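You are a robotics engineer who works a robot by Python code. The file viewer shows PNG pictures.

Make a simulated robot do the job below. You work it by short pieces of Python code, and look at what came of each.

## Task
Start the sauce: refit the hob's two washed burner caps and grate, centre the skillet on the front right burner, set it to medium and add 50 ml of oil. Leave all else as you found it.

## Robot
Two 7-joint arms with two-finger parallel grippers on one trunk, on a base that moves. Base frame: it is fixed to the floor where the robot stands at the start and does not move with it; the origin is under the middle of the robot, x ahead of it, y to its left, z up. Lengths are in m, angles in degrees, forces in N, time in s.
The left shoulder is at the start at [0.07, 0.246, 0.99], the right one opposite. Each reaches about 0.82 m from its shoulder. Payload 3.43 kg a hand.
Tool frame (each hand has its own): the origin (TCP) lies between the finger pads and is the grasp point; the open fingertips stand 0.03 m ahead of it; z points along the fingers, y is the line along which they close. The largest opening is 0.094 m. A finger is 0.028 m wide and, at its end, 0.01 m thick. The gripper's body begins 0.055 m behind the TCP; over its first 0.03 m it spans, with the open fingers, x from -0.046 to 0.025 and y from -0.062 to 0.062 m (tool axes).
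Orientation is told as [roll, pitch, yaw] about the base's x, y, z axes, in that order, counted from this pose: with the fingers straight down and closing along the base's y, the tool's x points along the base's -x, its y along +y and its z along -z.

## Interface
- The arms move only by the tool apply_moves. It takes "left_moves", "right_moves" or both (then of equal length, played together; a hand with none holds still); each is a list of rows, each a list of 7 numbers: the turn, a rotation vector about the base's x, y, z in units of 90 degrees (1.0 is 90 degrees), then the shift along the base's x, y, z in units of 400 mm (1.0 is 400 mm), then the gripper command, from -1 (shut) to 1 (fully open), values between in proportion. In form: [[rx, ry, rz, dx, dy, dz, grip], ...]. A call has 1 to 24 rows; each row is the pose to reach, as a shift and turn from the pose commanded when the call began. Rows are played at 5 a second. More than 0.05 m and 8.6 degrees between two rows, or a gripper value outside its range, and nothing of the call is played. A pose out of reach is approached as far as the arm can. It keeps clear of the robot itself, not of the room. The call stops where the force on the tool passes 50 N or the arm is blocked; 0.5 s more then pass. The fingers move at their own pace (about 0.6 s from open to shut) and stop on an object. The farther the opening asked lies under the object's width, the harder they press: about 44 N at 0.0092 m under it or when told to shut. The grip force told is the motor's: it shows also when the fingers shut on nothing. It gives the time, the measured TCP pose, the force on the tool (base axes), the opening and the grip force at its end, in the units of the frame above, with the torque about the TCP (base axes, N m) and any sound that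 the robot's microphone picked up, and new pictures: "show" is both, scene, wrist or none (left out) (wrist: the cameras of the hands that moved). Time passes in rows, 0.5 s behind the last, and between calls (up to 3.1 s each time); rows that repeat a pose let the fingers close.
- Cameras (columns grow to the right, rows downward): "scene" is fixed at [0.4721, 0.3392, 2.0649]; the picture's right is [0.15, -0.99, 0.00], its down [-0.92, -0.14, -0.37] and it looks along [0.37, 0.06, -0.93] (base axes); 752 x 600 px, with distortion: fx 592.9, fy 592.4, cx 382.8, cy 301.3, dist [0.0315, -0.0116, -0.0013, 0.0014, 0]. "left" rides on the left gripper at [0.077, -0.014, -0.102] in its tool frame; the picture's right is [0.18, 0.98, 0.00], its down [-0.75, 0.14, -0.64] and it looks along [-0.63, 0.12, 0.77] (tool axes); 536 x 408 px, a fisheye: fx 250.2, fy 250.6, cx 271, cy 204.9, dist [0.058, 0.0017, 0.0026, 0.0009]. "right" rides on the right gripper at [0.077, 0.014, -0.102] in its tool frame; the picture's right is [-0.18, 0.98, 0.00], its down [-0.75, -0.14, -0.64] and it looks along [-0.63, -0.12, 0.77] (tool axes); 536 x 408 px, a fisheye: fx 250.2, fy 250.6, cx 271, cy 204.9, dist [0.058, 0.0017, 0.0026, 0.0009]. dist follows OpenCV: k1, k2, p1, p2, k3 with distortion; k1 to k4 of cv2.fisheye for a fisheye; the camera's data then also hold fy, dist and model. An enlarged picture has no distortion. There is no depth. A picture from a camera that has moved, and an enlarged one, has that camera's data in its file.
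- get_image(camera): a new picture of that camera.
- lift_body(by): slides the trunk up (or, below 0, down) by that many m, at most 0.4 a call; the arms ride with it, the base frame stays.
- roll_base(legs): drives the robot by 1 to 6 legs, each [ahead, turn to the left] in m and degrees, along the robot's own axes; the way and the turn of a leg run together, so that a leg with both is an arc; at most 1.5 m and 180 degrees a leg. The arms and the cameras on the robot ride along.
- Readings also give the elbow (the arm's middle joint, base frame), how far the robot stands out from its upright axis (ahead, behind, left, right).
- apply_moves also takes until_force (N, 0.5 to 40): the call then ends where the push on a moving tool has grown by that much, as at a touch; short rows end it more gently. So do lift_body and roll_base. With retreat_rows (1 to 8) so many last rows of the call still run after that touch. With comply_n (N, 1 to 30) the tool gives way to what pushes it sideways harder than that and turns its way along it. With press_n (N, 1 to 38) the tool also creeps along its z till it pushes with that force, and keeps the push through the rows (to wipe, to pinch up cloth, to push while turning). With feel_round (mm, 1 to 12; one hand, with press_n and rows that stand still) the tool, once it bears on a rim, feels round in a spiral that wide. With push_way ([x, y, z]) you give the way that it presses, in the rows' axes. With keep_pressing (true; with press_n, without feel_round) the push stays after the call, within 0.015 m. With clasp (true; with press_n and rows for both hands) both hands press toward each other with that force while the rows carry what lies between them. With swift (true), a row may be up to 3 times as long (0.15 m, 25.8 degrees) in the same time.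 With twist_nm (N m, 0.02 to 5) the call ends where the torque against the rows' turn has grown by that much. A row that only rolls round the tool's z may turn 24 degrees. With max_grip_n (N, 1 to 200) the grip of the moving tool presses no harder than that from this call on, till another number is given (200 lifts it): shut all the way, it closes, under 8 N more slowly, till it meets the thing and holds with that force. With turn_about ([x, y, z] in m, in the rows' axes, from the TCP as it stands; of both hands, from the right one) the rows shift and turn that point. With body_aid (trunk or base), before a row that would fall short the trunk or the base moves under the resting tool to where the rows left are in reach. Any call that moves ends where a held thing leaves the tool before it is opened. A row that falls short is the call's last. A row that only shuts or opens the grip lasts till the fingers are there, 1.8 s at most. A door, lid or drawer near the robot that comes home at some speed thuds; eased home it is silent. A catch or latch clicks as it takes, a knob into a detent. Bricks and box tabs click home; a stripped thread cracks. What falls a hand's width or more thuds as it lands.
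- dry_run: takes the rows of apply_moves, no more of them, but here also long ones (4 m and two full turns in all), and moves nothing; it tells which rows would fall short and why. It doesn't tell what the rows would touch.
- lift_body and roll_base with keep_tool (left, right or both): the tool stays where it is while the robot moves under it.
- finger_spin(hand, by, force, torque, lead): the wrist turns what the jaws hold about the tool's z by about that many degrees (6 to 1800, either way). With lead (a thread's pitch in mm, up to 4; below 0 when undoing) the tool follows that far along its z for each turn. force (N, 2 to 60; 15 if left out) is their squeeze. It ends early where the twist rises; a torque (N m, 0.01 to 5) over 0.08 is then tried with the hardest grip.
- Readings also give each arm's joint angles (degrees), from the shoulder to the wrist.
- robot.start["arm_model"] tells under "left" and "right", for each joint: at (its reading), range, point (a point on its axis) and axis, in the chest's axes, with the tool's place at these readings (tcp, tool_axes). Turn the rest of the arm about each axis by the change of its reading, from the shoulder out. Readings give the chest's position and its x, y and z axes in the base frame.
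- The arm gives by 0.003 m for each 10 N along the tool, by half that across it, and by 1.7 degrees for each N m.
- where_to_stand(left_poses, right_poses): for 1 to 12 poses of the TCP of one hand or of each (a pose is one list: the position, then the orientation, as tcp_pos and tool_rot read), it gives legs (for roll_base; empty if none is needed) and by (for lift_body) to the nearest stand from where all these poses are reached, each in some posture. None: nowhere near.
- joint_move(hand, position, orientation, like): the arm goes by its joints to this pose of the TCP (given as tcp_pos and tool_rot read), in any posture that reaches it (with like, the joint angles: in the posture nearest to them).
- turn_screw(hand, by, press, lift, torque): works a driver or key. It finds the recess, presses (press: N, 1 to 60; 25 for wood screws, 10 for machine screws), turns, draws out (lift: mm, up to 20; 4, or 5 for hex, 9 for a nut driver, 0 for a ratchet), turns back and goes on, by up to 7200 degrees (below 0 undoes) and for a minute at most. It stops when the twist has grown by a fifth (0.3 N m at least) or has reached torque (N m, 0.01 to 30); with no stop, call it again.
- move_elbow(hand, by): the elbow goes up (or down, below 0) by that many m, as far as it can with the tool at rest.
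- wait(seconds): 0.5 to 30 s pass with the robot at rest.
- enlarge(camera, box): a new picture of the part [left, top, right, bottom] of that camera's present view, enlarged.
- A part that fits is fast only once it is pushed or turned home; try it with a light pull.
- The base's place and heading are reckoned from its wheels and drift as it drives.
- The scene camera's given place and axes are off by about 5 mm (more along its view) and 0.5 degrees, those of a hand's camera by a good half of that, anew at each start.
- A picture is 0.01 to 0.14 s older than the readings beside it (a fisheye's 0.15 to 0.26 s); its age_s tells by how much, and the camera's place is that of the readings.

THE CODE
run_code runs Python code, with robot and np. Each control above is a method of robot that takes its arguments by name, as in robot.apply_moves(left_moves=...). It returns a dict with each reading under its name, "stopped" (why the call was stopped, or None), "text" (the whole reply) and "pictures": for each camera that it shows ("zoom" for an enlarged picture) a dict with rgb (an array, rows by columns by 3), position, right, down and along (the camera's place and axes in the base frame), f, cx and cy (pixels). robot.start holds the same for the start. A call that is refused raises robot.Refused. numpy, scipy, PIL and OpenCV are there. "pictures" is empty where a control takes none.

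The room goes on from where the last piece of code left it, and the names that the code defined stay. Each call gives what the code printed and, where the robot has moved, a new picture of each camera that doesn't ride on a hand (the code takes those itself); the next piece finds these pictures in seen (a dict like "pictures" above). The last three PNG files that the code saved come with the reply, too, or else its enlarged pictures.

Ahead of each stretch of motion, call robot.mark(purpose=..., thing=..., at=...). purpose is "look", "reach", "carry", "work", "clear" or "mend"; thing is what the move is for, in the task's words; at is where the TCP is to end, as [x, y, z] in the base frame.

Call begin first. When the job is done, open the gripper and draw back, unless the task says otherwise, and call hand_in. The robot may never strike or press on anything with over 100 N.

Request:
begin()

```text
The code runs in /workdir/runs/start0.
time_s: 0.0
left_tcp_pos: [0.5293, 0.1832, 1.1416]
left_tool_rot: [0.0, -0.1, 0.0]
left_ft_force: [1.0, -0.6, 0.3]
left_moment: [0.0, 0.0, 0.04]
left_finger_gap: 0.094
left_grasp_force: 0.1
left_joint angles: [156.8, 0.7, 13.6, 57.6, 37.3, -124.1, 54.6]
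left_elbow: [0.2113, 0.2434, 1.2462]
right_tcp_pos: [0.373, -0.2026, 1.2399]
right_tool_rot: [-0.1, -0.1, 0.0]
right_ft_force: [-0.3, -0.2, 0.0]
right_moment: [-0.02, 0.0, -0.01]
right_finger_gap: 0.0941
right_grasp_force: 0.0
right_joint angles: [169.6, 27.3, 50.4, 73.5, 45.2, -163.8, 110.7]
right_elbow: [0.136, -0.3613, 1.2492]
trunk travel left (down, up): [-0.57, 0.27]
robot x, y, heading: [-0.0023, -0.0041, 0.4]
stands out: [0.59, 0.272, 0.309, 0.439]
chest position: [0.0001, -0.0007, 0.9909]
chest axes: [[1.0, 0.0, -0.0001], [0.0, 1.0, 0.0], [0.0001, 0.0, 1.0]]
at 0 s; pictures: scene
```

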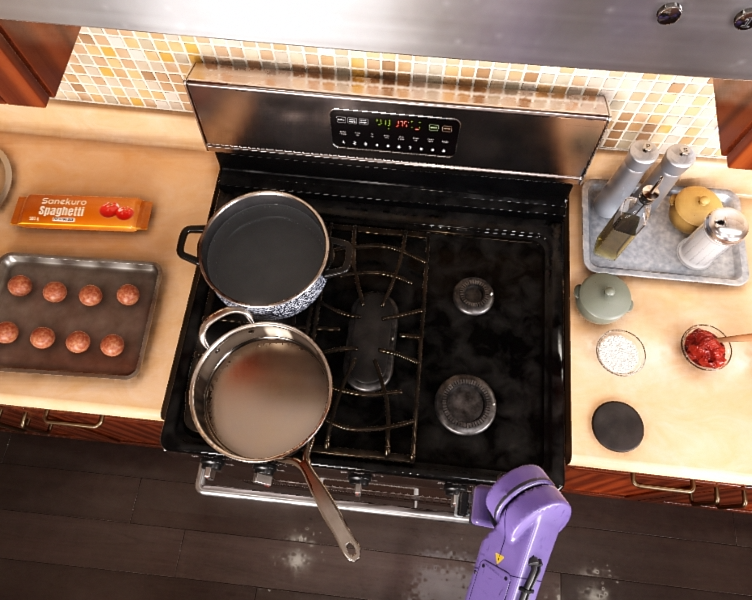

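```python
from PIL import Image
import cv2, json
print(robot.start.keys())
for k,v in robot.start.items():
    if k not in ('pictures','text'): print(k, v)
def save(p,name,scale=1):
    im=Image.fromarray(p['rgb'])
    if scale!=1: im=im.resize((int(im.width*scale),int(im.height*scale)),Image.LANCZOS)
    im.save(name)
S=robot.get_image(camera='scene')['pictures']['scene']
L=robot.get_image(camera='left')['pictures']['left']
R=robot.get_image(camera='right')['pictures']['right']
for p in (S,L,R): print({k:v for k,v in p.items() if k!='rgb'})
save(S,'s.png',2);save(L,'l.png',2);save(R,'r.png',2)
```

```text
dict_keys(['stopped', 'text', 'time_s', 'left_tcp_pos', 'left_tool_rot', 'left_ft_force', 'left_moment', 'left_finger_gap', 'left_grasp_force', 'left_joint angles', 'left_elbow', 'right_tcp_pos', 'right_tool_rot', 'right_ft_force', 'right_moment', 'right_finger_gap', 'right_grasp_force', 'right_joint angles', 'right_elbow', 'trunk travel left (down, up)', 'robot x, y, heading', 'stands out', 'chest position', 'chest axes', 'pictures', 'arm_model'])
stopped None
time_s 0.0
left_tcp_pos [0.5293, 0.1832, 1.1416]
left_tool_rot [0.0, -0.1, 0.0]
left_ft_force [1.0, -0.6, 0.3]
left_moment [0.0, 0.0, 0.04]
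left_finger_gap 0.094
left_grasp_force 0.1
left_joint angles [156.8, 0.7, 13.6, 57.6, 37.3, -124.1, 54.6]
left_elbow [0.2113, 0.2434, 1.2462]
right_tcp_pos [0.373, -0.2026, 1.2399]
right_tool_rot [-0.1, -0.1, 0.0]
right_ft_force [-0.3, -0.2, 0.0]
right_moment [-0.02, 0.0, -0.01]
right_finger_gap 0.0941
right_grasp_force 0.0
right_joint angles [169.6, 27.3, 50.4, 73.5, 45.2, -163.8, 110.7]
right_elbow [0.136, -0.3613, 1.2492]
trunk travel left (down, up) [-0.57, 0.27]
robot x, y, heading [-0.0023, -0.0041, 0.4]
stands out [0.59, 0.272, 0.309, 0.439]
chest position [0.0001, -0.0007, 0.9909]
chest axes [[1.0, 0.0, -0.0001], [0.0, 1.0, 0.0], [0.0001, 0.0, 1.0]]
arm_model {'left': {'at': [156.76, 0.66, 13.57, 57.59, 37.34, -124.14, 54.57], 'range': [[-66.0, 170.0], [-23.0, 147.0], [-147.0, 147.0], [2.0, 144.0], [-164.0, 164.0], [-164.0, 164.0], [-172.0, 172.0]], 'point': [[0.0699, 0.1771, 0.0001], [0.0699, 0.2463, 0.0001], [0.1041, 0.2473, 0.0799], [0.2106, 0.2427, 0.2548], [0.3097, 0.2262, 0.3022], [0.5295, 0.1825, 0.341], [0.5295, 0.1825, 0.286]], 'axis': [[0.0, -1.0, 0.0], [-0.9189, 0.0, 0.3945], [-0.3944, -0.0115, -0.9188], [0.2113, 0.972, -0.1029], [-0.9664, 0.192, -0.1708], [-0.7056, -0.502, 0.5], [-0.0002, 0.0, 1.0]], 'slides': [False, False, False, False, False, False, False], 'tcp': [0.5296, 0.1825, 0.151], 'tool_axes': [[-1.0, 0.0, -0.0002], [0.0, 1.0, 0.0], [0.0002, 0.0, -1.0]]}, 'right': {'at': [169.6, 27.29, 50.35, 73.48, 45.22, -163.85, 110.69], 'range': [[-66.0, 170.0], [-23.0, 147.0], [-147.0, 147.0], [2.0, 144.0], [-164.0, 164.0], [-164.0, 164.0], [-172.0, 172.0]], 'point': [[0.0699, -0.177, 0.0001], [0.0699, -0.2462, 0.0001], [0.0838, -0.2861, 0.076], [0.1368, -0.3587, 0.2601], [0.2113, -0.3213, 0.3334], [0.3725, -0.2017, 0.4405], [0.3725, -0.2017, 0.3855]],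 'axis': [[0.0, -1.0, 0.0], [0.9836, 0.0, -0.1804], [0.1603, -0.4585, 0.8741], [-0.7046, 0.567, 0.4267], [0.7083, 0.5256, 0.4712], [0.8104, 0.3068, -0.4991], [0.0011, 0.0006, -1.0]], 'slides': [False, False, False, False, False, False, False], 'tcp': [0.3727, -0.2016, 0.2505], 'tool_axes': [[-1.0, -0.0007, -0.0011], [-0.0007, 1.0, 0.0006], [0.0011, 0.0006, -1.0]]}}
{'position': array([0.4721, 0.3392, 2.0649]), 'right': array([ 0.1541, -0.9881,  0.    ]), 'down': array([-0.917 , -0.143 , -0.3725]), 'along': array([ 0.3681,  0.0574, -0.928 ]), 'f': 592.9, 'cx': 382.8, 'cy': 301.3, 'fy': 592.4, 'dist': array([ 0.0315, -0.0116, -0.0013,  0.0014,  0.    ]), 'model': 'radial', 'age_s': 0.04}
{'position': array([0.4537, 0.168 , 1.2423]), 'right': array([-0.1852,  0.9827, -0.0014]), 'down': array([0.7544, 0.1431, 0.6406]), 'along': array([ 0.6297,  0.1176, -0.7679]), 'f': 250.2, 'cx': 271.0, 'cy': 204.9, 'fy': 250.6, 'dist': array([0.058 , 0.0017, 0.0026, 0.0009]), 'model': 'fisheye', 'age_s': 0.193}
{'position': array([ 0.2978, -0.1868,  1.3418]), 'right': array([1.839e-01, 9.829e-01, 9.000e-04]), 'down': array([ 0.7533, -0.1415,  0.6422]), 'along': array([ 0.6314, -0.1175, -0.7665]), 'f': 250.2, 'cx': 271.0, 'cy': 204.9, 'fy': 250.6, 'dist': array([0.058 , 0.0017, 0.0026, 0.0009]), 'model': 'fisheye', 'age_s': 0.202}
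at 0 s; pictures: s.png, l.png, r.png
```

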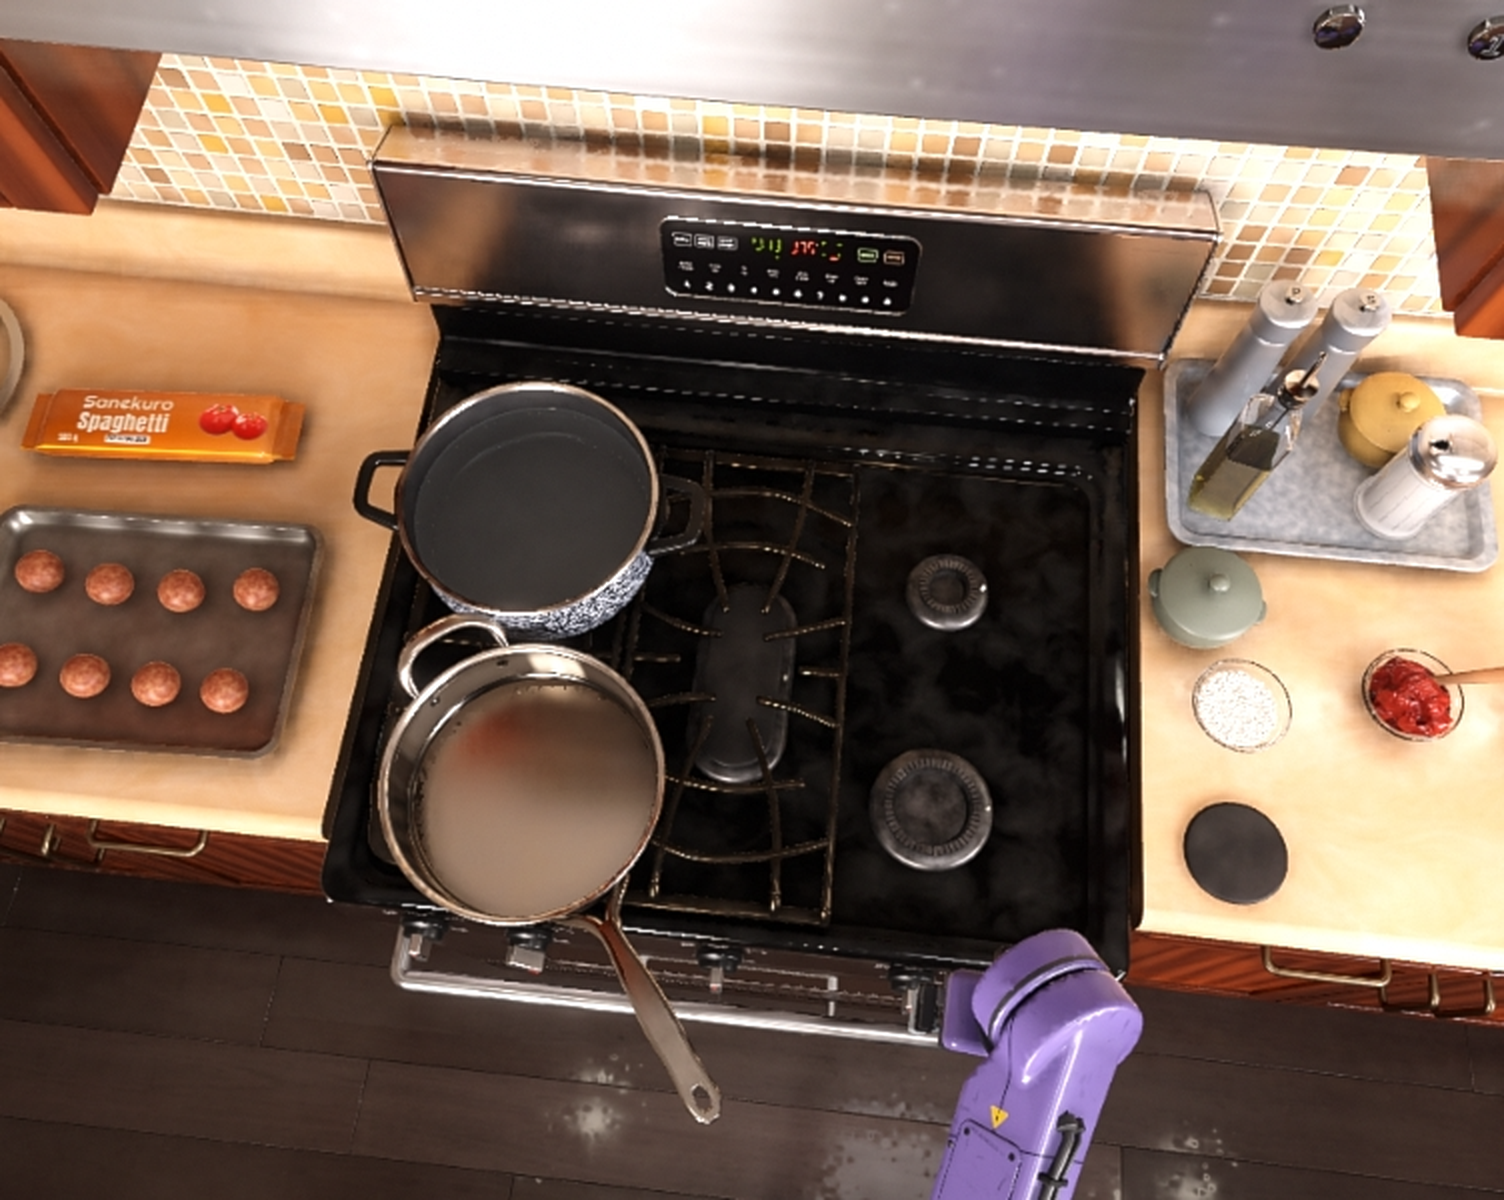

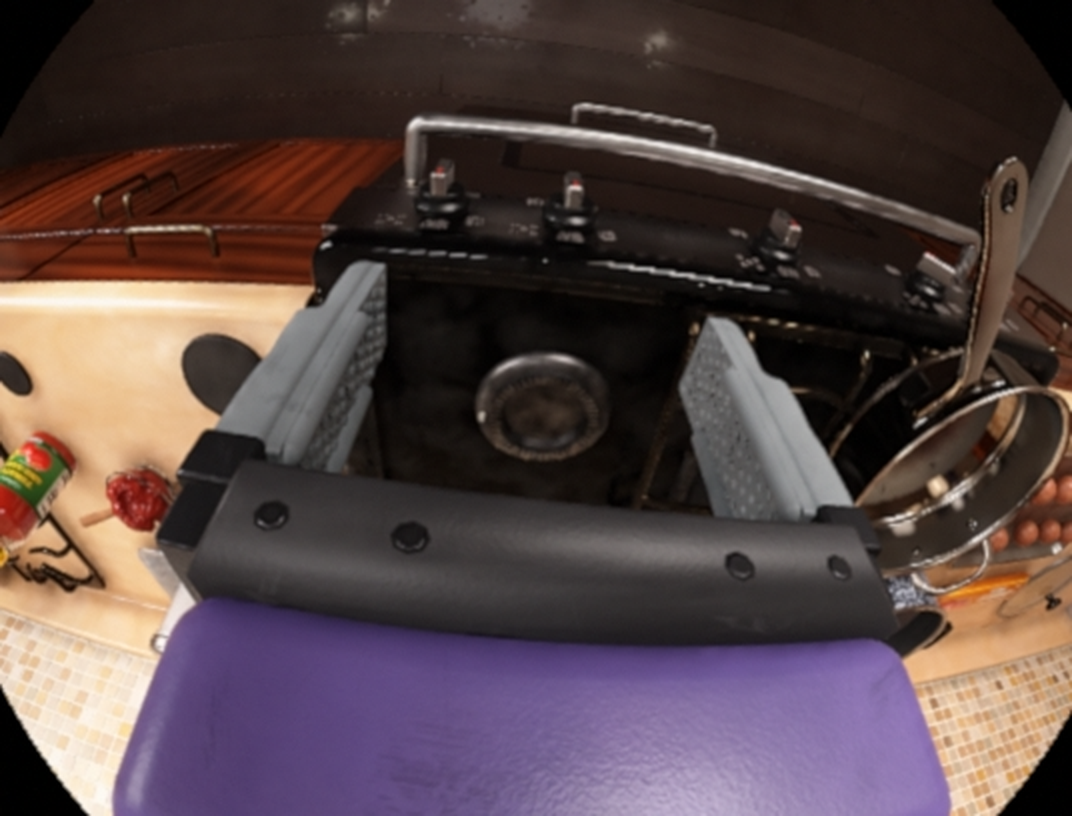

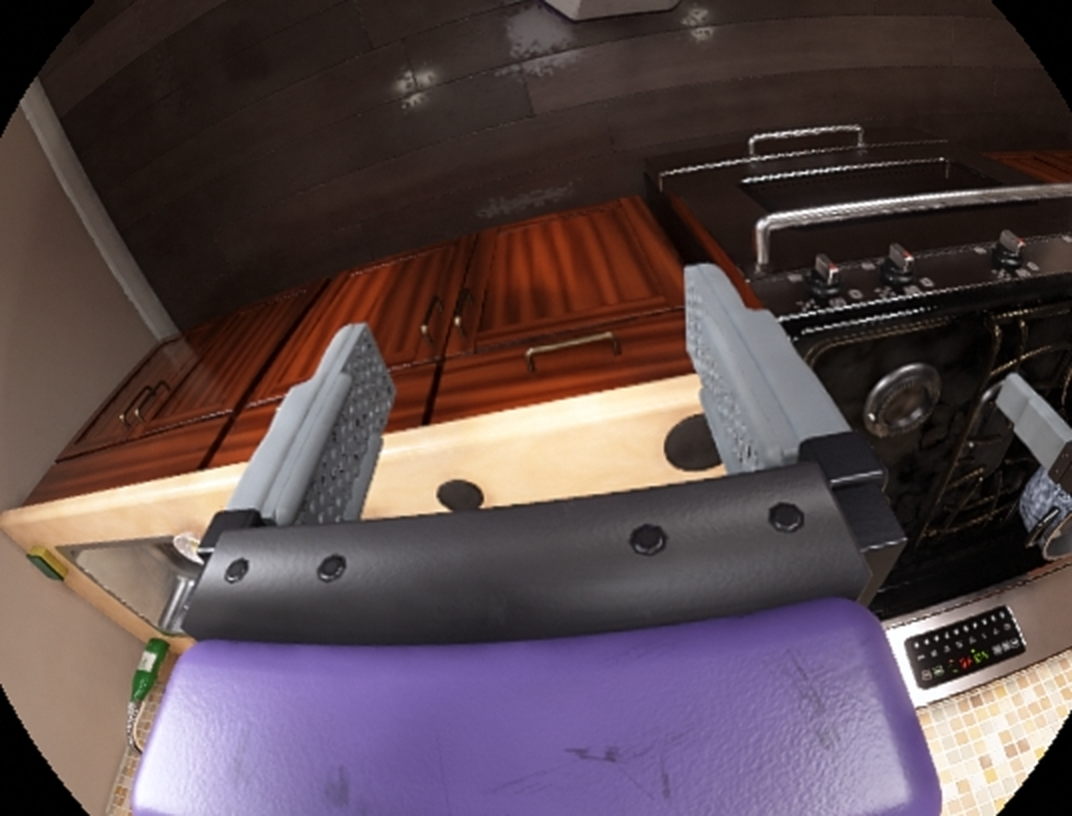

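```python
from scipy.spatial.transform import Rotation as Rot
def Kmat(p): return np.array([[p['f'],0,p['cx']],[0,p.get('fy',p['f']),p['cy']],[0,0,1.]])
def Rcam(p):
    M=np.array([p['right'],p['down'],p['along']],float).T
    u,s,vt=np.linalg.svd(M); return u@vt
def rays(p,uv):
    uv=np.array(uv,float).reshape(-1,1,2)
    m=p.get('model')
    if m=='fisheye':
        x=(uv[:,0,0]-p['cx'])/p['f']; y=(uv[:,0,1]-p['cy'])/p['fy']
        td=np.hypot(x,y); k=p['dist']; t=td.copy()
        for i in range(20):
            f=t*(1+k[0]*t**2+k[1]*t**4+k[2]*t**6+k[3]*t**8)-td
            t-=f/(1+3*k[0]*t**2+5*k[1]*t**4+7*k[2]*t**6+9*k[3]*t**8)
        s=np.sin(t)/np.maximum(td,1e-9)
        d=np.c_[x*s,y*s,np.cos(t)]
    else:
        dist=p.get('dist'); 
        if dist is None: dist=np.zeros(5)
        n=cv2.undistortPoints(uv,Kmat(p),np.array(dist,float))[:,0]
        d=np.c_[n,np.ones(len(n))]
    d=d/np.linalg.norm(d,axis=1)[:,None]
    return d@Rcam(p).T
def onz(p,uv,z):
    d=rays(p,uv); o=np.array(p['position']); t=(z-o[2])/d[:,2]
    return (o+d*t[:,None]).squeeze()
def onplane(p,uv,P0,n):
    d=rays(p,uv); o=np.array(p['position']); n=np.array(n,float); t=((np.array(P0)-o)@n)/(d@n)
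    return (o+d*t[:,None]).squeeze()
def proj(p,P):
    P=np.array(P,float).reshape(-1,3); c=(P-p['position'])@Rcam(p)
    m=p.get('model')
    if m=='fisheye':
        r=np.hypot(c[:,0],c[:,1]); t=np.arctan2(r,c[:,2]); k=p['dist']
        td=t*(1+k[0]*t**2+k[1]*t**4+k[2]*t**6+k[3]*t**8); s=td/np.maximum(r,1e-12)
        return np.c_[p['f']*c[:,0]*s+p['cx'],p['fy']*c[:,1]*s+p['cy']].squeeze()
    x=c[:,0]/c[:,2];y=c[:,1]/c[:,2]
    dist=p.get('dist')
    if dist is not None and len(dist)==5:
        k1,k2,p1,p2,k3=dist; r2=x*x+y*y; f=1+k1*r2+k2*r2**2+k3*r2**3
        x,y=x*f+2*p1*x*y+p2*(r2+2*x*x),y*f+p1*(r2+2*y*y)+2*p2*x*y
    return np.c_[p['f']*x+p['cx'],p.get('fy',p['f'])*y+p['cy']].squeeze()
def tri(obs):
    A=np.zeros((3,3));b=np.zeros(3);rs=[]
    for p,uv in obs:
        d=rays(p,uv)[0];o=np.array(p['position']);M=np.eye(3)-np.outer(d,d);A+=M;b+=M@o;rs.append((M,o))
    X=np.linalg.solve(A,b); return X,[round(float(np.linalg.norm(M@(X-o))),4) for M,o in rs]
def ortho(p,z,x0,x1,y0,y1,res=0.001,grid=0.05,gamma=1.0):
    xs=np.arange(x1,x0,-res);ys=np.arange(y1,y0,-res)
    Y,X=np.meshgrid(ys,xs);P=np.c_[X.ravel(),Y.ravel(),np.full(X.size,z)]
    uv=proj(p,P).reshape(X.shape+(2,)).astype(np.float32)
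    im=cv2.remap(p['rgb'],uv[...,0],uv[...,1],cv2.INTER_CUBIC)
    if gamma!=1: im=(255*(im/255.)**gamma).astype(np.uint8)
    im=np.ascontiguousarray(im)
    if grid:
        for x in np.arange(np.ceil(x0/grid)*grid,x1,grid):
            r=int(round((x1-x)/res)); cv2.line(im,(0,r),(12,r),(0,255,0),1); cv2.putText(im,'%.2f'%x,(14,r+4),0,0.4,(0,255,0),1)
            for y in np.arange(np.ceil(y0/grid)*grid,y1,grid):
                c=int(round((y1-y)/res)); cv2.circle(im,(c,r),1,(0,255,0),-1)
        for y in np.arange(np.ceil(y0/grid)*grid,y1,grid):
            c=int(round((y1-y)/res)); cv2.line(im,(c,0),(c,12),(0,255,0),1); cv2.putText(im,'%.2f'%y,(c-15,24),0,0.4,(0,255,0),1)
    return im
def sv(im,name,gamma=1.0,rot=False):
    if isinstance(im,dict): im=im['rgb']
    if gamma!=1: im=(255*(im/255.)**gamma).astype(np.uint8)
    if rot: im=im[::-1,::-1]
    Image.fromarray(np.ascontiguousarray(im)).save(name)
def zoom(cam,box):
    return robot.enlarge(camera=cam,box=box)['pictures']['zoom']
np.set_printoptions(precision=4,suppress=True,linewidth=160)
z1=zoom('left',[0,150,140,330]); sv(z1,'a.png',rot=True)
print({k:(v if k!='rgb' else v.shape) for k,v in z1.items()})
z2=zoom('scene',[560,120,752,320]); sv(z2,'b.png')
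z3=zoom('left',[170,50,330,150]); sv(z3,'c.png',rot=True,gamma=0.7)
```

```text
{'position': array([0.4537, 0.168 , 1.2423]), 'right': array([-0.1852,  0.9827, -0.0014]), 'down': array([0.7544, 0.1431, 0.6406]), 'along': array([ 0.6297,  0.1176, -0.7679]), 'f': 434.5, 'cx': 783.6, 'cy': 159.6, 'age_s': 0.193, 'rgb': (536, 536, 3)}
at 0 s; pictures: a.png, b.png, c.png
```

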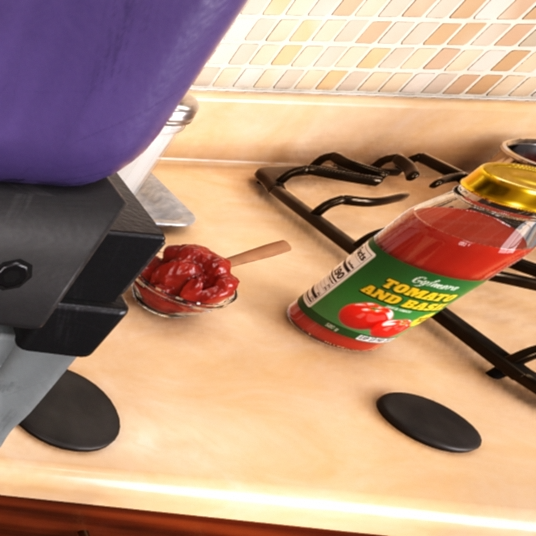

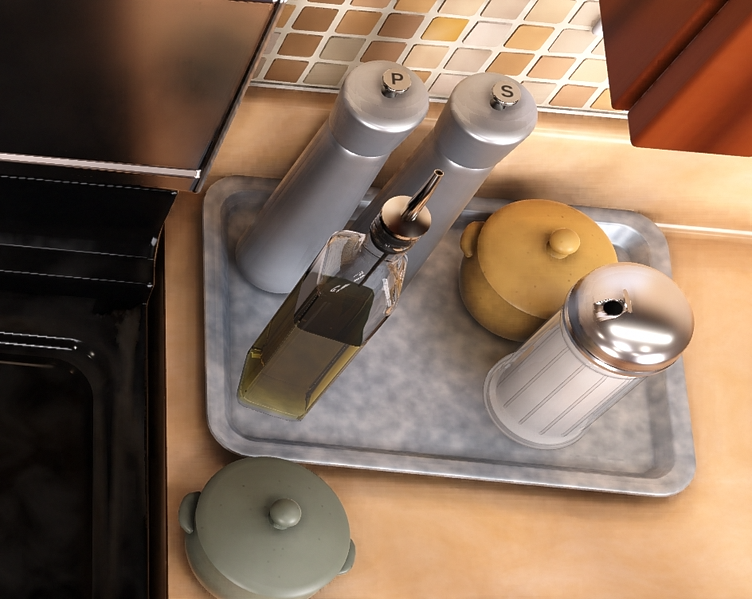

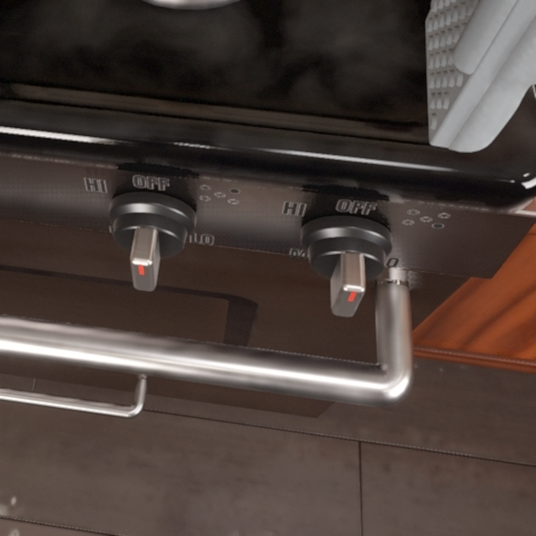

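```python
z4=zoom('left',[185,70,255,130]); sv(z4,'a.png',rot=True,gamma=0.7)
z5=zoom('scene',[585,170,675,270]); sv(z5,'b.png',gamma=0.8)
z6=zoom('right',[385,110,475,170]); sv(z6,'c.png',rot=True,gamma=0.7)
```

```text
at 0 s; pictures: a.png, b.png, c.png
```

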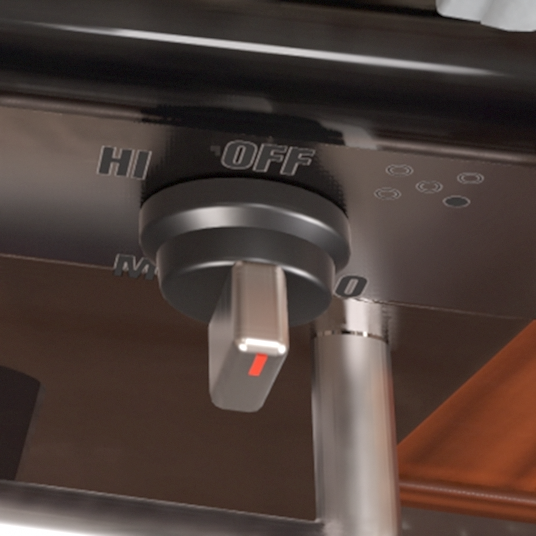

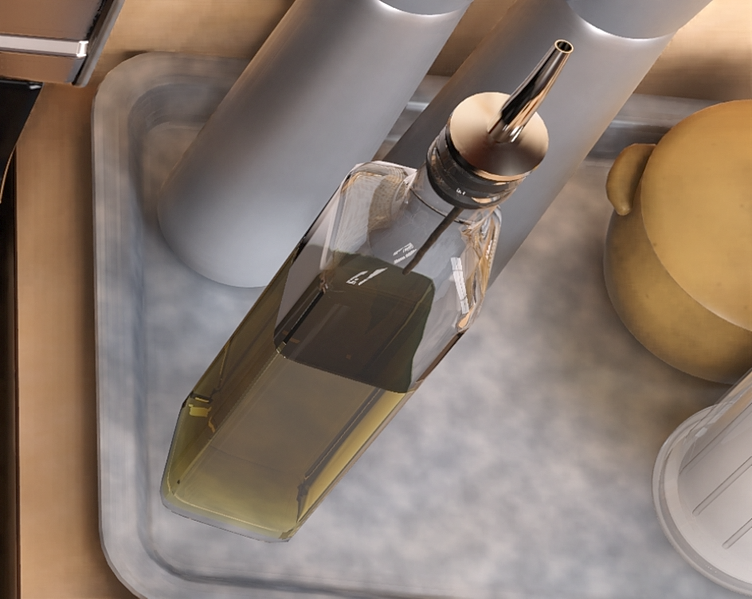

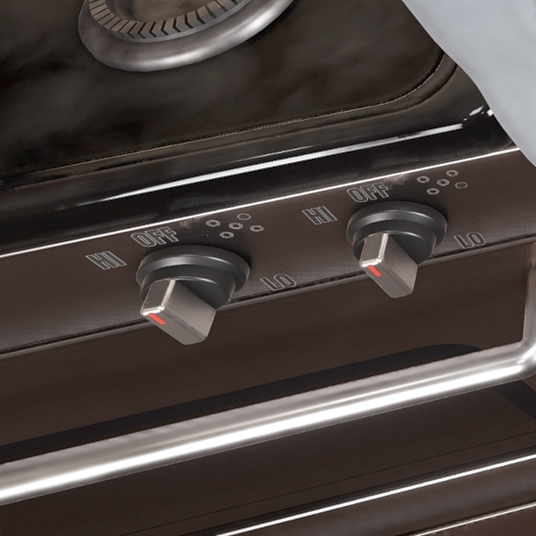

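```python
zb1=zoom('scene',[415,360,515,450]); sv(zb1,'a.png',gamma=0.6)
zb2=zoom('scene',[425,255,525,335]); sv(zb2,'b.png',gamma=0.6)
zb1l=zoom('left',[226,158,316,248]); sv(zb1l,'c.png',gamma=0.6)
```

```text
at 0 s; pictures: a.png, b.png, c.png
```

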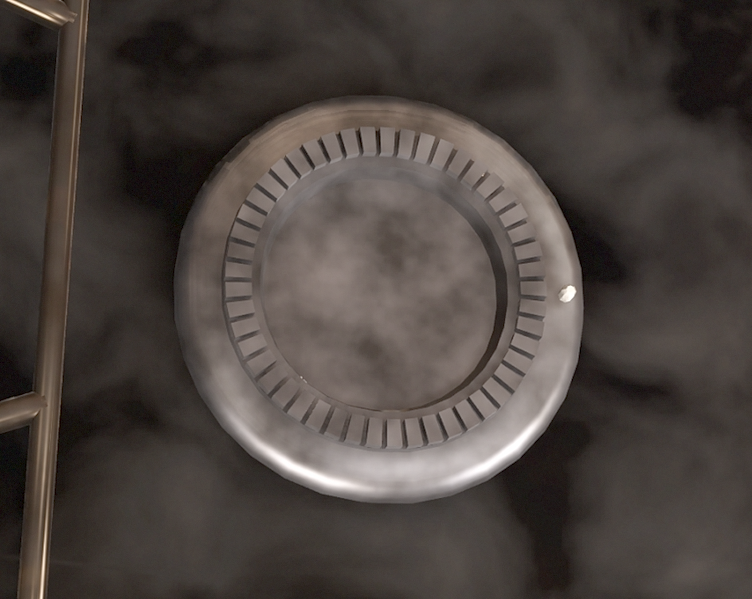

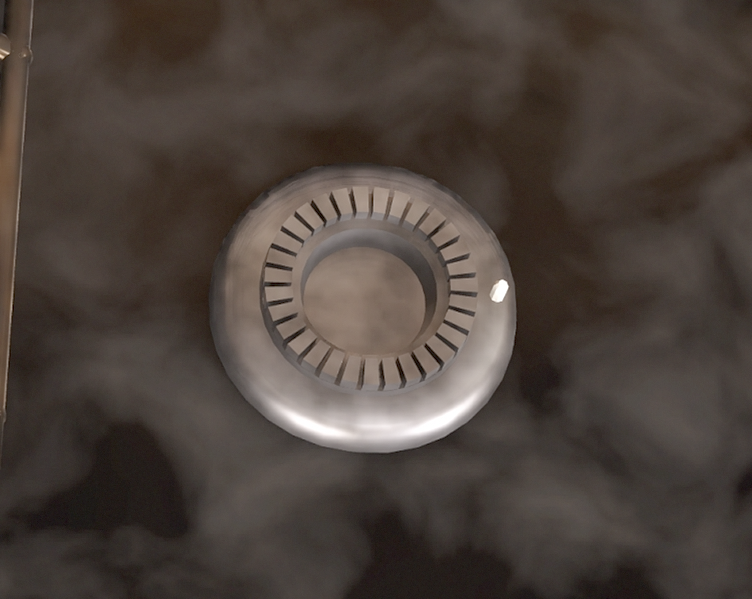

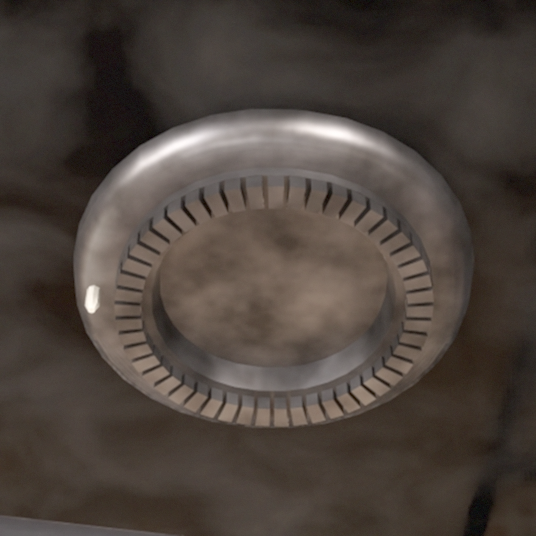

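```python
zc1=zoom('scene',[570,385,670,465]); sv(zc1,'a.png',gamma=0.7)
zc1r=zoom('right',[315,190,375,250]); sv(zc1r,'b.png',gamma=0.7)
zc2r=zoom('right',[200,215,260,275]); sv(zc2r,'c.png',gamma=0.7)
```

```text
at 0 s; pictures: a.png, b.png, c.png
```

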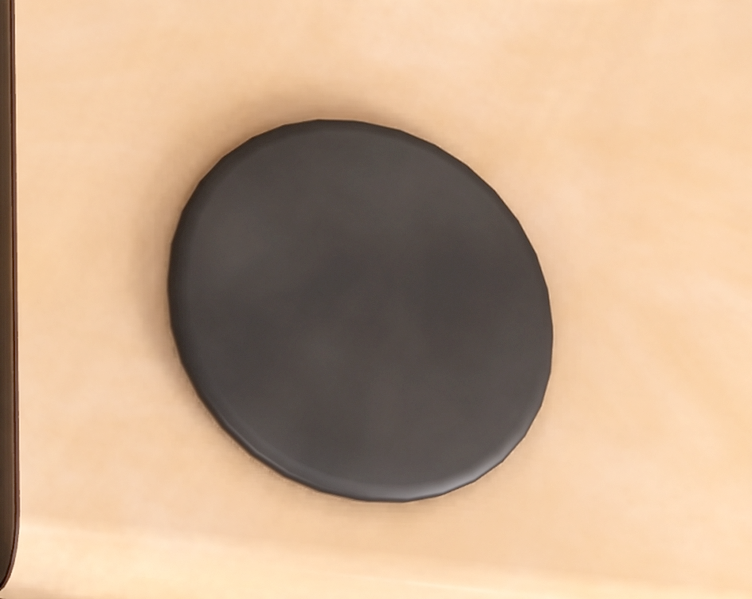

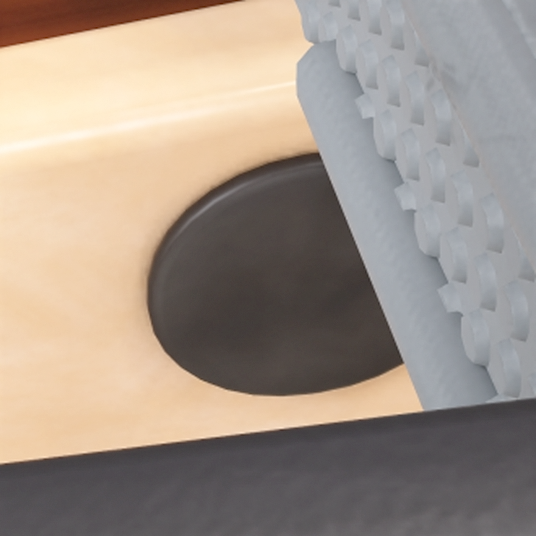

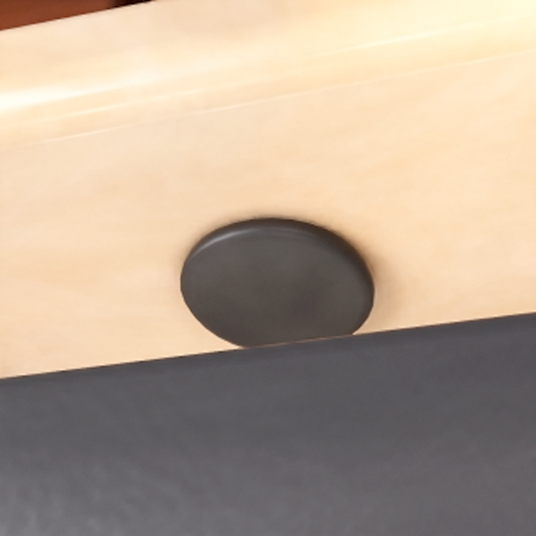

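```python
from scipy.optimize import least_squares
def blob(p,seed,thr=130):
    g=cv2.GaussianBlur(p['rgb'][...,0],(3,3),0)
    m=(g<thr).astype(np.uint8); n,lab=cv2.connectedComponents(m)
    m=(lab==lab[seed[1],seed[0]]).astype(np.uint8)
    c,_=cv2.findContours(m,cv2.RETR_EXTERNAL,cv2.CHAIN_APPROX_NONE)
    return max(c,key=len)[:,0].astype(float)
def circ2(P):
    A=np.c_[2*P[:,:2],np.ones(len(P))];b=(P[:,:2]**2).sum(1);s=np.linalg.lstsq(A,b,rcond=None)[0]
    r=np.sqrt(s[2]+s[0]**2+s[1]**2)
    f=lambda x:np.hypot(P[:,0]-x[0],P[:,1]-x[1])-x[2]
    o=least_squares(f,[s[0],s[1],r],loss='soft_l1',f_scale=0.0005)
    return o.x,np.median(np.abs(f(o.x)))
def unrot(p,pts):
    h,w=p['rgb'].shape[:2]; return np.array([w-1,h-1])-np.array(pts,float)
c1s=blob(zc1,(360,300),110)
c1r=blob(zc1r,(260,280),100); c1r=c1r[c1r[:,0]<310+ (c1r[:,1]-150)*0.38]
c2r=blob(zc2r,(270,280),110); c2r=c2r[(c2r[:,1]<320)&(c2r[:,0]<400)]
c2l=blob(z1,(535-430,535-422),110)
c1l=blob(z1,(535-85,535-420),100); u=unrot(z1,c1l); c1l=c1l[(u[:,1]>375)&(u[:,0]>75-(u[:,1]-375)*0.75)&(u[:,1]<460)]
b1s=np.array([(385,128),(462,152),(520,205),(545,290),(525,365),(465,428),(390,447),(320,432),(255,378),(226,290),(245,205),(305,145)])
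b1l=np.array([(114,300),(140,240),(200,194),(272,181),(345,195),(405,240),(434,305),(410,368),(350,413),(272,427),(200,411),(138,365)])
b2s=np.array([(370,186),(430,205),(468,250),(477,295),(455,352),(385,386),(320,371),(280,335),(264,285),(290,217)])
for z in (0.90,0.91,0.92,0.93,0.94):
    print('z',z)
    for nm,p,c in (('c1s',zc1,c1s),('c1r',zc1r,c1r),('c1l',z1,c1l),('c2r',zc2r,c2r),('c2l',z1,c2l),('b1s',zb1,b1s),('b1l',zb1l,b1l),('b2s',zb2,b2s)):
        print('  ',nm,*circ2(onz(p,c,z)))
```

```text
z 0.9
   c1s [ 0.7458 -0.0787  0.0498] 0.00021261423880264418
   c1r [ 0.7536 -0.0641  0.0522] 0.0003567010861313738
   c1l [ 0.7562 -0.0776  0.0535] 0.00039156447327318156
   c2r [ 0.7919 -0.3921  0.0328] 0.0004441480791346833
   c2l [ 0.7992 -0.4168  0.0357] 0.0015705168850408749
   b1s [0.7455 0.215  0.0478] 0.0004192492236657318
   b1l [0.7473 0.2249 0.0497] 0.0005438060077797395
   b2s [0.9826 0.2221 0.0306] 0.0002232003660397261
z 0.91
   c1s [ 0.7435 -0.0751  0.0493] 0.0002107173519203115
   c1r [ 0.7433 -0.0669  0.051 ] 0.0003500072236663626
   c1l [ 0.7474 -0.0704  0.052 ] 0.000380914857728433
   c2r [ 0.7807 -0.3875  0.0321] 0.00043454768085249285
   c2l [ 0.7892 -0.3997  0.0346] 0.001525108781964355
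   b1s [0.7431 0.216  0.0474] 0.0004156053387981348
   b1l [0.7387 0.2233 0.0483] 0.000528560515545437
   b2s [0.9783 0.2231 0.0304] 0.00022138469637936024
z 0.92
   c1s [ 0.7411 -0.0715  0.0489] 0.00020882166987420958
   c1r [ 0.733  -0.0697  0.0498] 0.0003432733462290158
   c1l [ 0.7385 -0.0632  0.0504] 0.00036640925736224766
   c2r [ 0.7696 -0.3828  0.0313] 0.00042623648231168015
   c2l [ 0.7791 -0.3826  0.0336] 0.0014831558619612176
   b1s [0.7408 0.2171 0.0469] 0.00041196247985652787
   b1l [0.7302 0.2216 0.0468] 0.0005133119900783689
   b2s [0.9739 0.2241 0.0301] 0.000219566904615838
z 0.93
   c1s [ 0.7388 -0.068   0.0485] 0.0002069272007404685
   c1r [ 0.7226 -0.0725  0.0486] 0.0003364974086522213
   c1l [ 0.7297 -0.056   0.0488] 0.0003568262961722579
   c2r [ 0.7584 -0.3782  0.0306] 0.00041788740991602694
   c2l [ 0.769  -0.3655  0.0325] 0.0014413302272080486
   b1s [0.7384 0.2182 0.0465] 0.0004083205884587403
   b1l [0.7216 0.2199 0.0454] 0.0004980592092206186
   b2s [0.9695 0.2251 0.0298] 0.00021774699632499776
z 0.94
   c1s [ 0.7364 -0.0644  0.0481] 0.0002051229535924015
   c1r [ 0.7123 -0.0752  0.0474] 0.0003296773109984427
   c1l [ 0.7209 -0.0489  0.0473] 0.00034732283371743944
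   c2r [ 0.7472 -0.3735  0.0298] 0.00040949831782531587
   c2l [ 0.7589 -0.3484  0.0315] 0.0013994945188624541
   b1s [0.7361 0.2192 0.0461] 0.00040467960696302305
   b1l [0.713  0.2183 0.0439] 0.00048280084498746045
   b2s [0.9651 0.2261 0.0296] 0.00021592497700093603
at 0 s; pictures: none, as the robot has not moved
```

```python
sv(ortho(S,0.91,0.40,1.35,-0.40,0.90,res=0.001,gamma=0.6),'a.png')
sv(ortho(L,0.91,0.50,1.35,-0.90,0.10,res=0.001,gamma=0.9),'b.png')
zh=zoom('scene',[300,190,600,500]); sv(zh,'c.png',gamma=0.5)
print(onz(R,[(288,10),(336,4),(272,0)],0.0),onz(R,[(288,10),(336,4),(272,0)],0.15),onz(R,[(288,10),(336,4),(272,0)],0.3))
```

```text
[[ 0.2394 -0.093   0.    ]
 [ 0.2382  0.1397  0.    ]
 [ 0.1789 -0.1586  0.    ]] [[ 0.2459 -0.1035  0.15  ]
 [ 0.2449  0.1032  0.15  ]
 [ 0.1922 -0.1618  0.15  ]] [[ 0.2524 -0.114   0.3   ]
 [ 0.2515  0.0667  0.3   ]
 [ 0.2055 -0.1649  0.3   ]]
at 0 s; pictures: a.png, b.png, c.png
```

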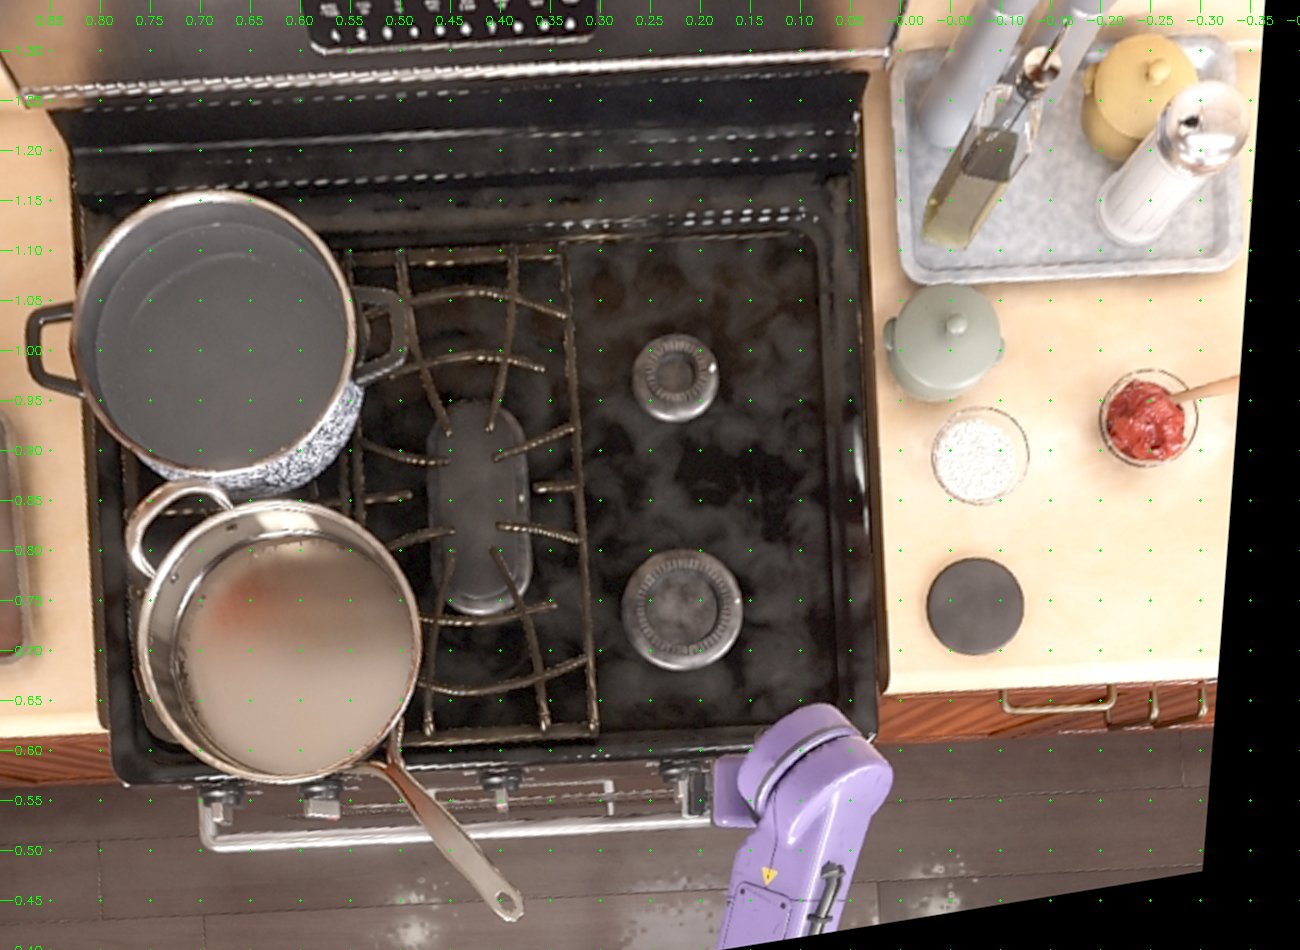

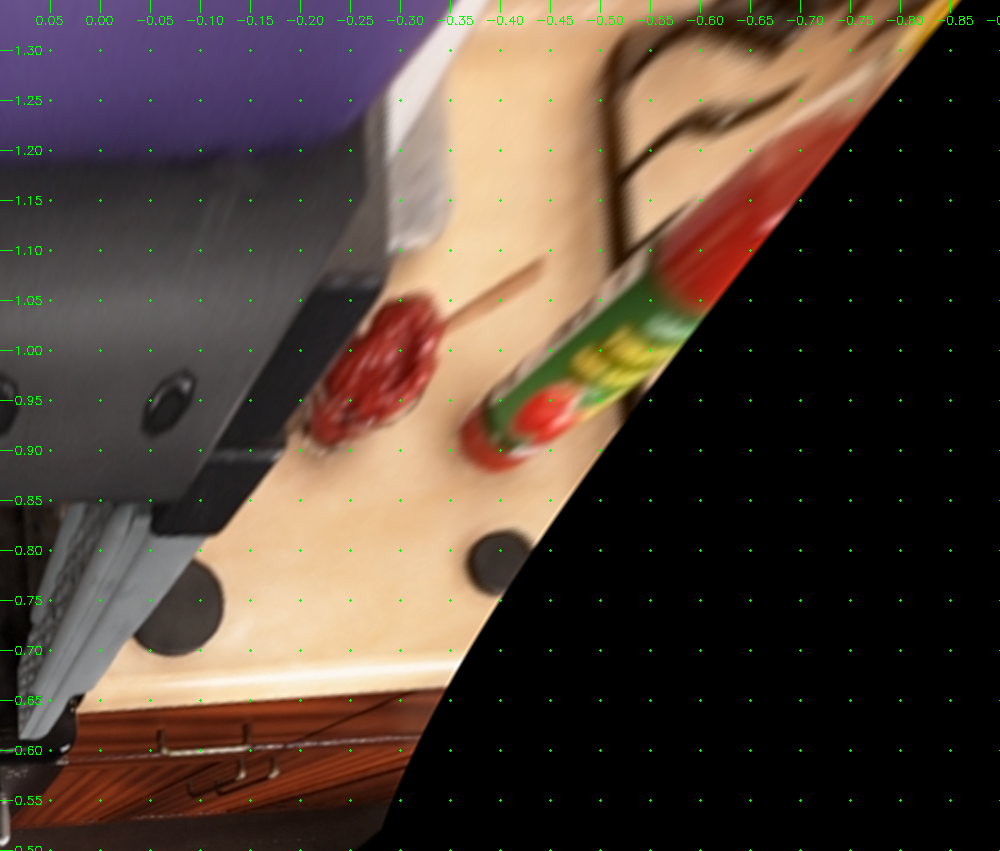

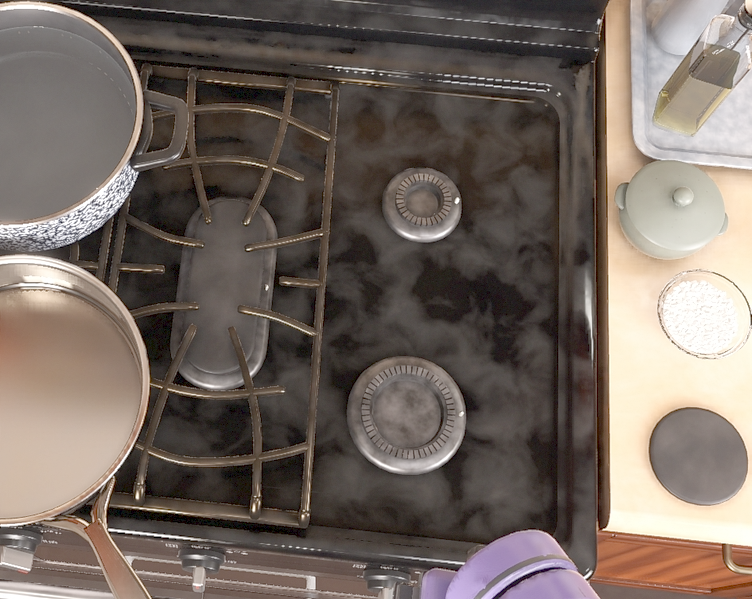

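```python
zg=zoom('left',[0,170,40,310]); sv(zg,'a.png',rot=True)
print({k:(v if k!='rgb' else v.shape) for k,v in zg.items()})
zs=zoom('left',[400,60,536,310]); sv(zs,'b.png',rot=True,gamma=0.6)
zr=zoom('right',[0,220,140,400]); sv(zr,'c.png',rot=True,gamma=0.8)
```

```text
{'position': array([0.4537, 0.168 , 1.2423]), 'right': array([-0.1852,  0.9827, -0.0014]), 'down': array([0.7544, 0.1431, 0.6406]), 'along': array([ 0.6297,  0.1176, -0.7679]), 'f': 605.6, 'cx': 1165.8, 'cy': 126.7, 'age_s': 0.193, 'rgb': (536, 536, 3)}
at 0 s; pictures: a.png, b.png, c.png
```

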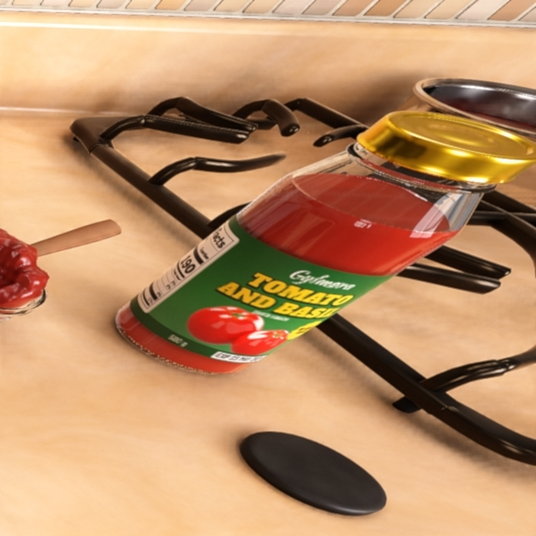

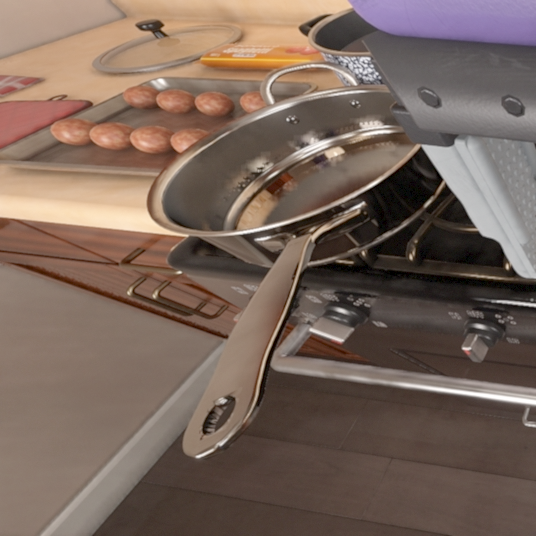

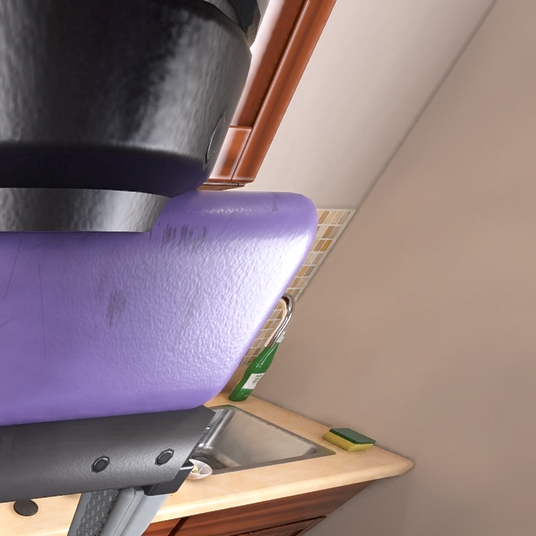

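```python
sv(ortho(zg,0.92,0.65,1.45,-1.10,-0.25,res=0.001,gamma=0.9),'a.png')
zsk=zoom('scene',[170,290,410,570]); sv(zsk,'b.png',gamma=0.7)
zr2=zoom('right',[400,200,536,408]); sv(zr2,'c.png',rot=True,gamma=0.7)
print('cab', onplane(S,[(48,107),(728,167),(55,97),(721,155)],(1.0,0,0),(np.cos(.061),np.sin(.061),0)))
print('cab r', onplane(zr,unrot(zr,[(246,183),(205,187)]),(1.0,0,0),(np.cos(.061),np.sin(.061),0)))
print('hood', onz(S,[(80,26),(713,78)],1.6),onz(S,[(80,26),(713,78)],1.7))
```

```text
cab [[ 0.9464  0.877   1.4036]
 [ 1.0027 -0.0445  1.3872]
 [ 0.9477  0.8557  1.4257]
 [ 1.0014 -0.023   1.4112]]
cab r [[ 1.0515 -0.8431  1.417 ]
 [ 1.046  -0.7539  1.4109]]
hood [[0.9085 0.7213 1.6   ]
 [0.9389 0.0852 1.6   ]] [[0.8146 0.6391 1.7   ]
 [0.8385 0.1398 1.7   ]]
at 0 s; pictures: a.png, b.png, c.png
```

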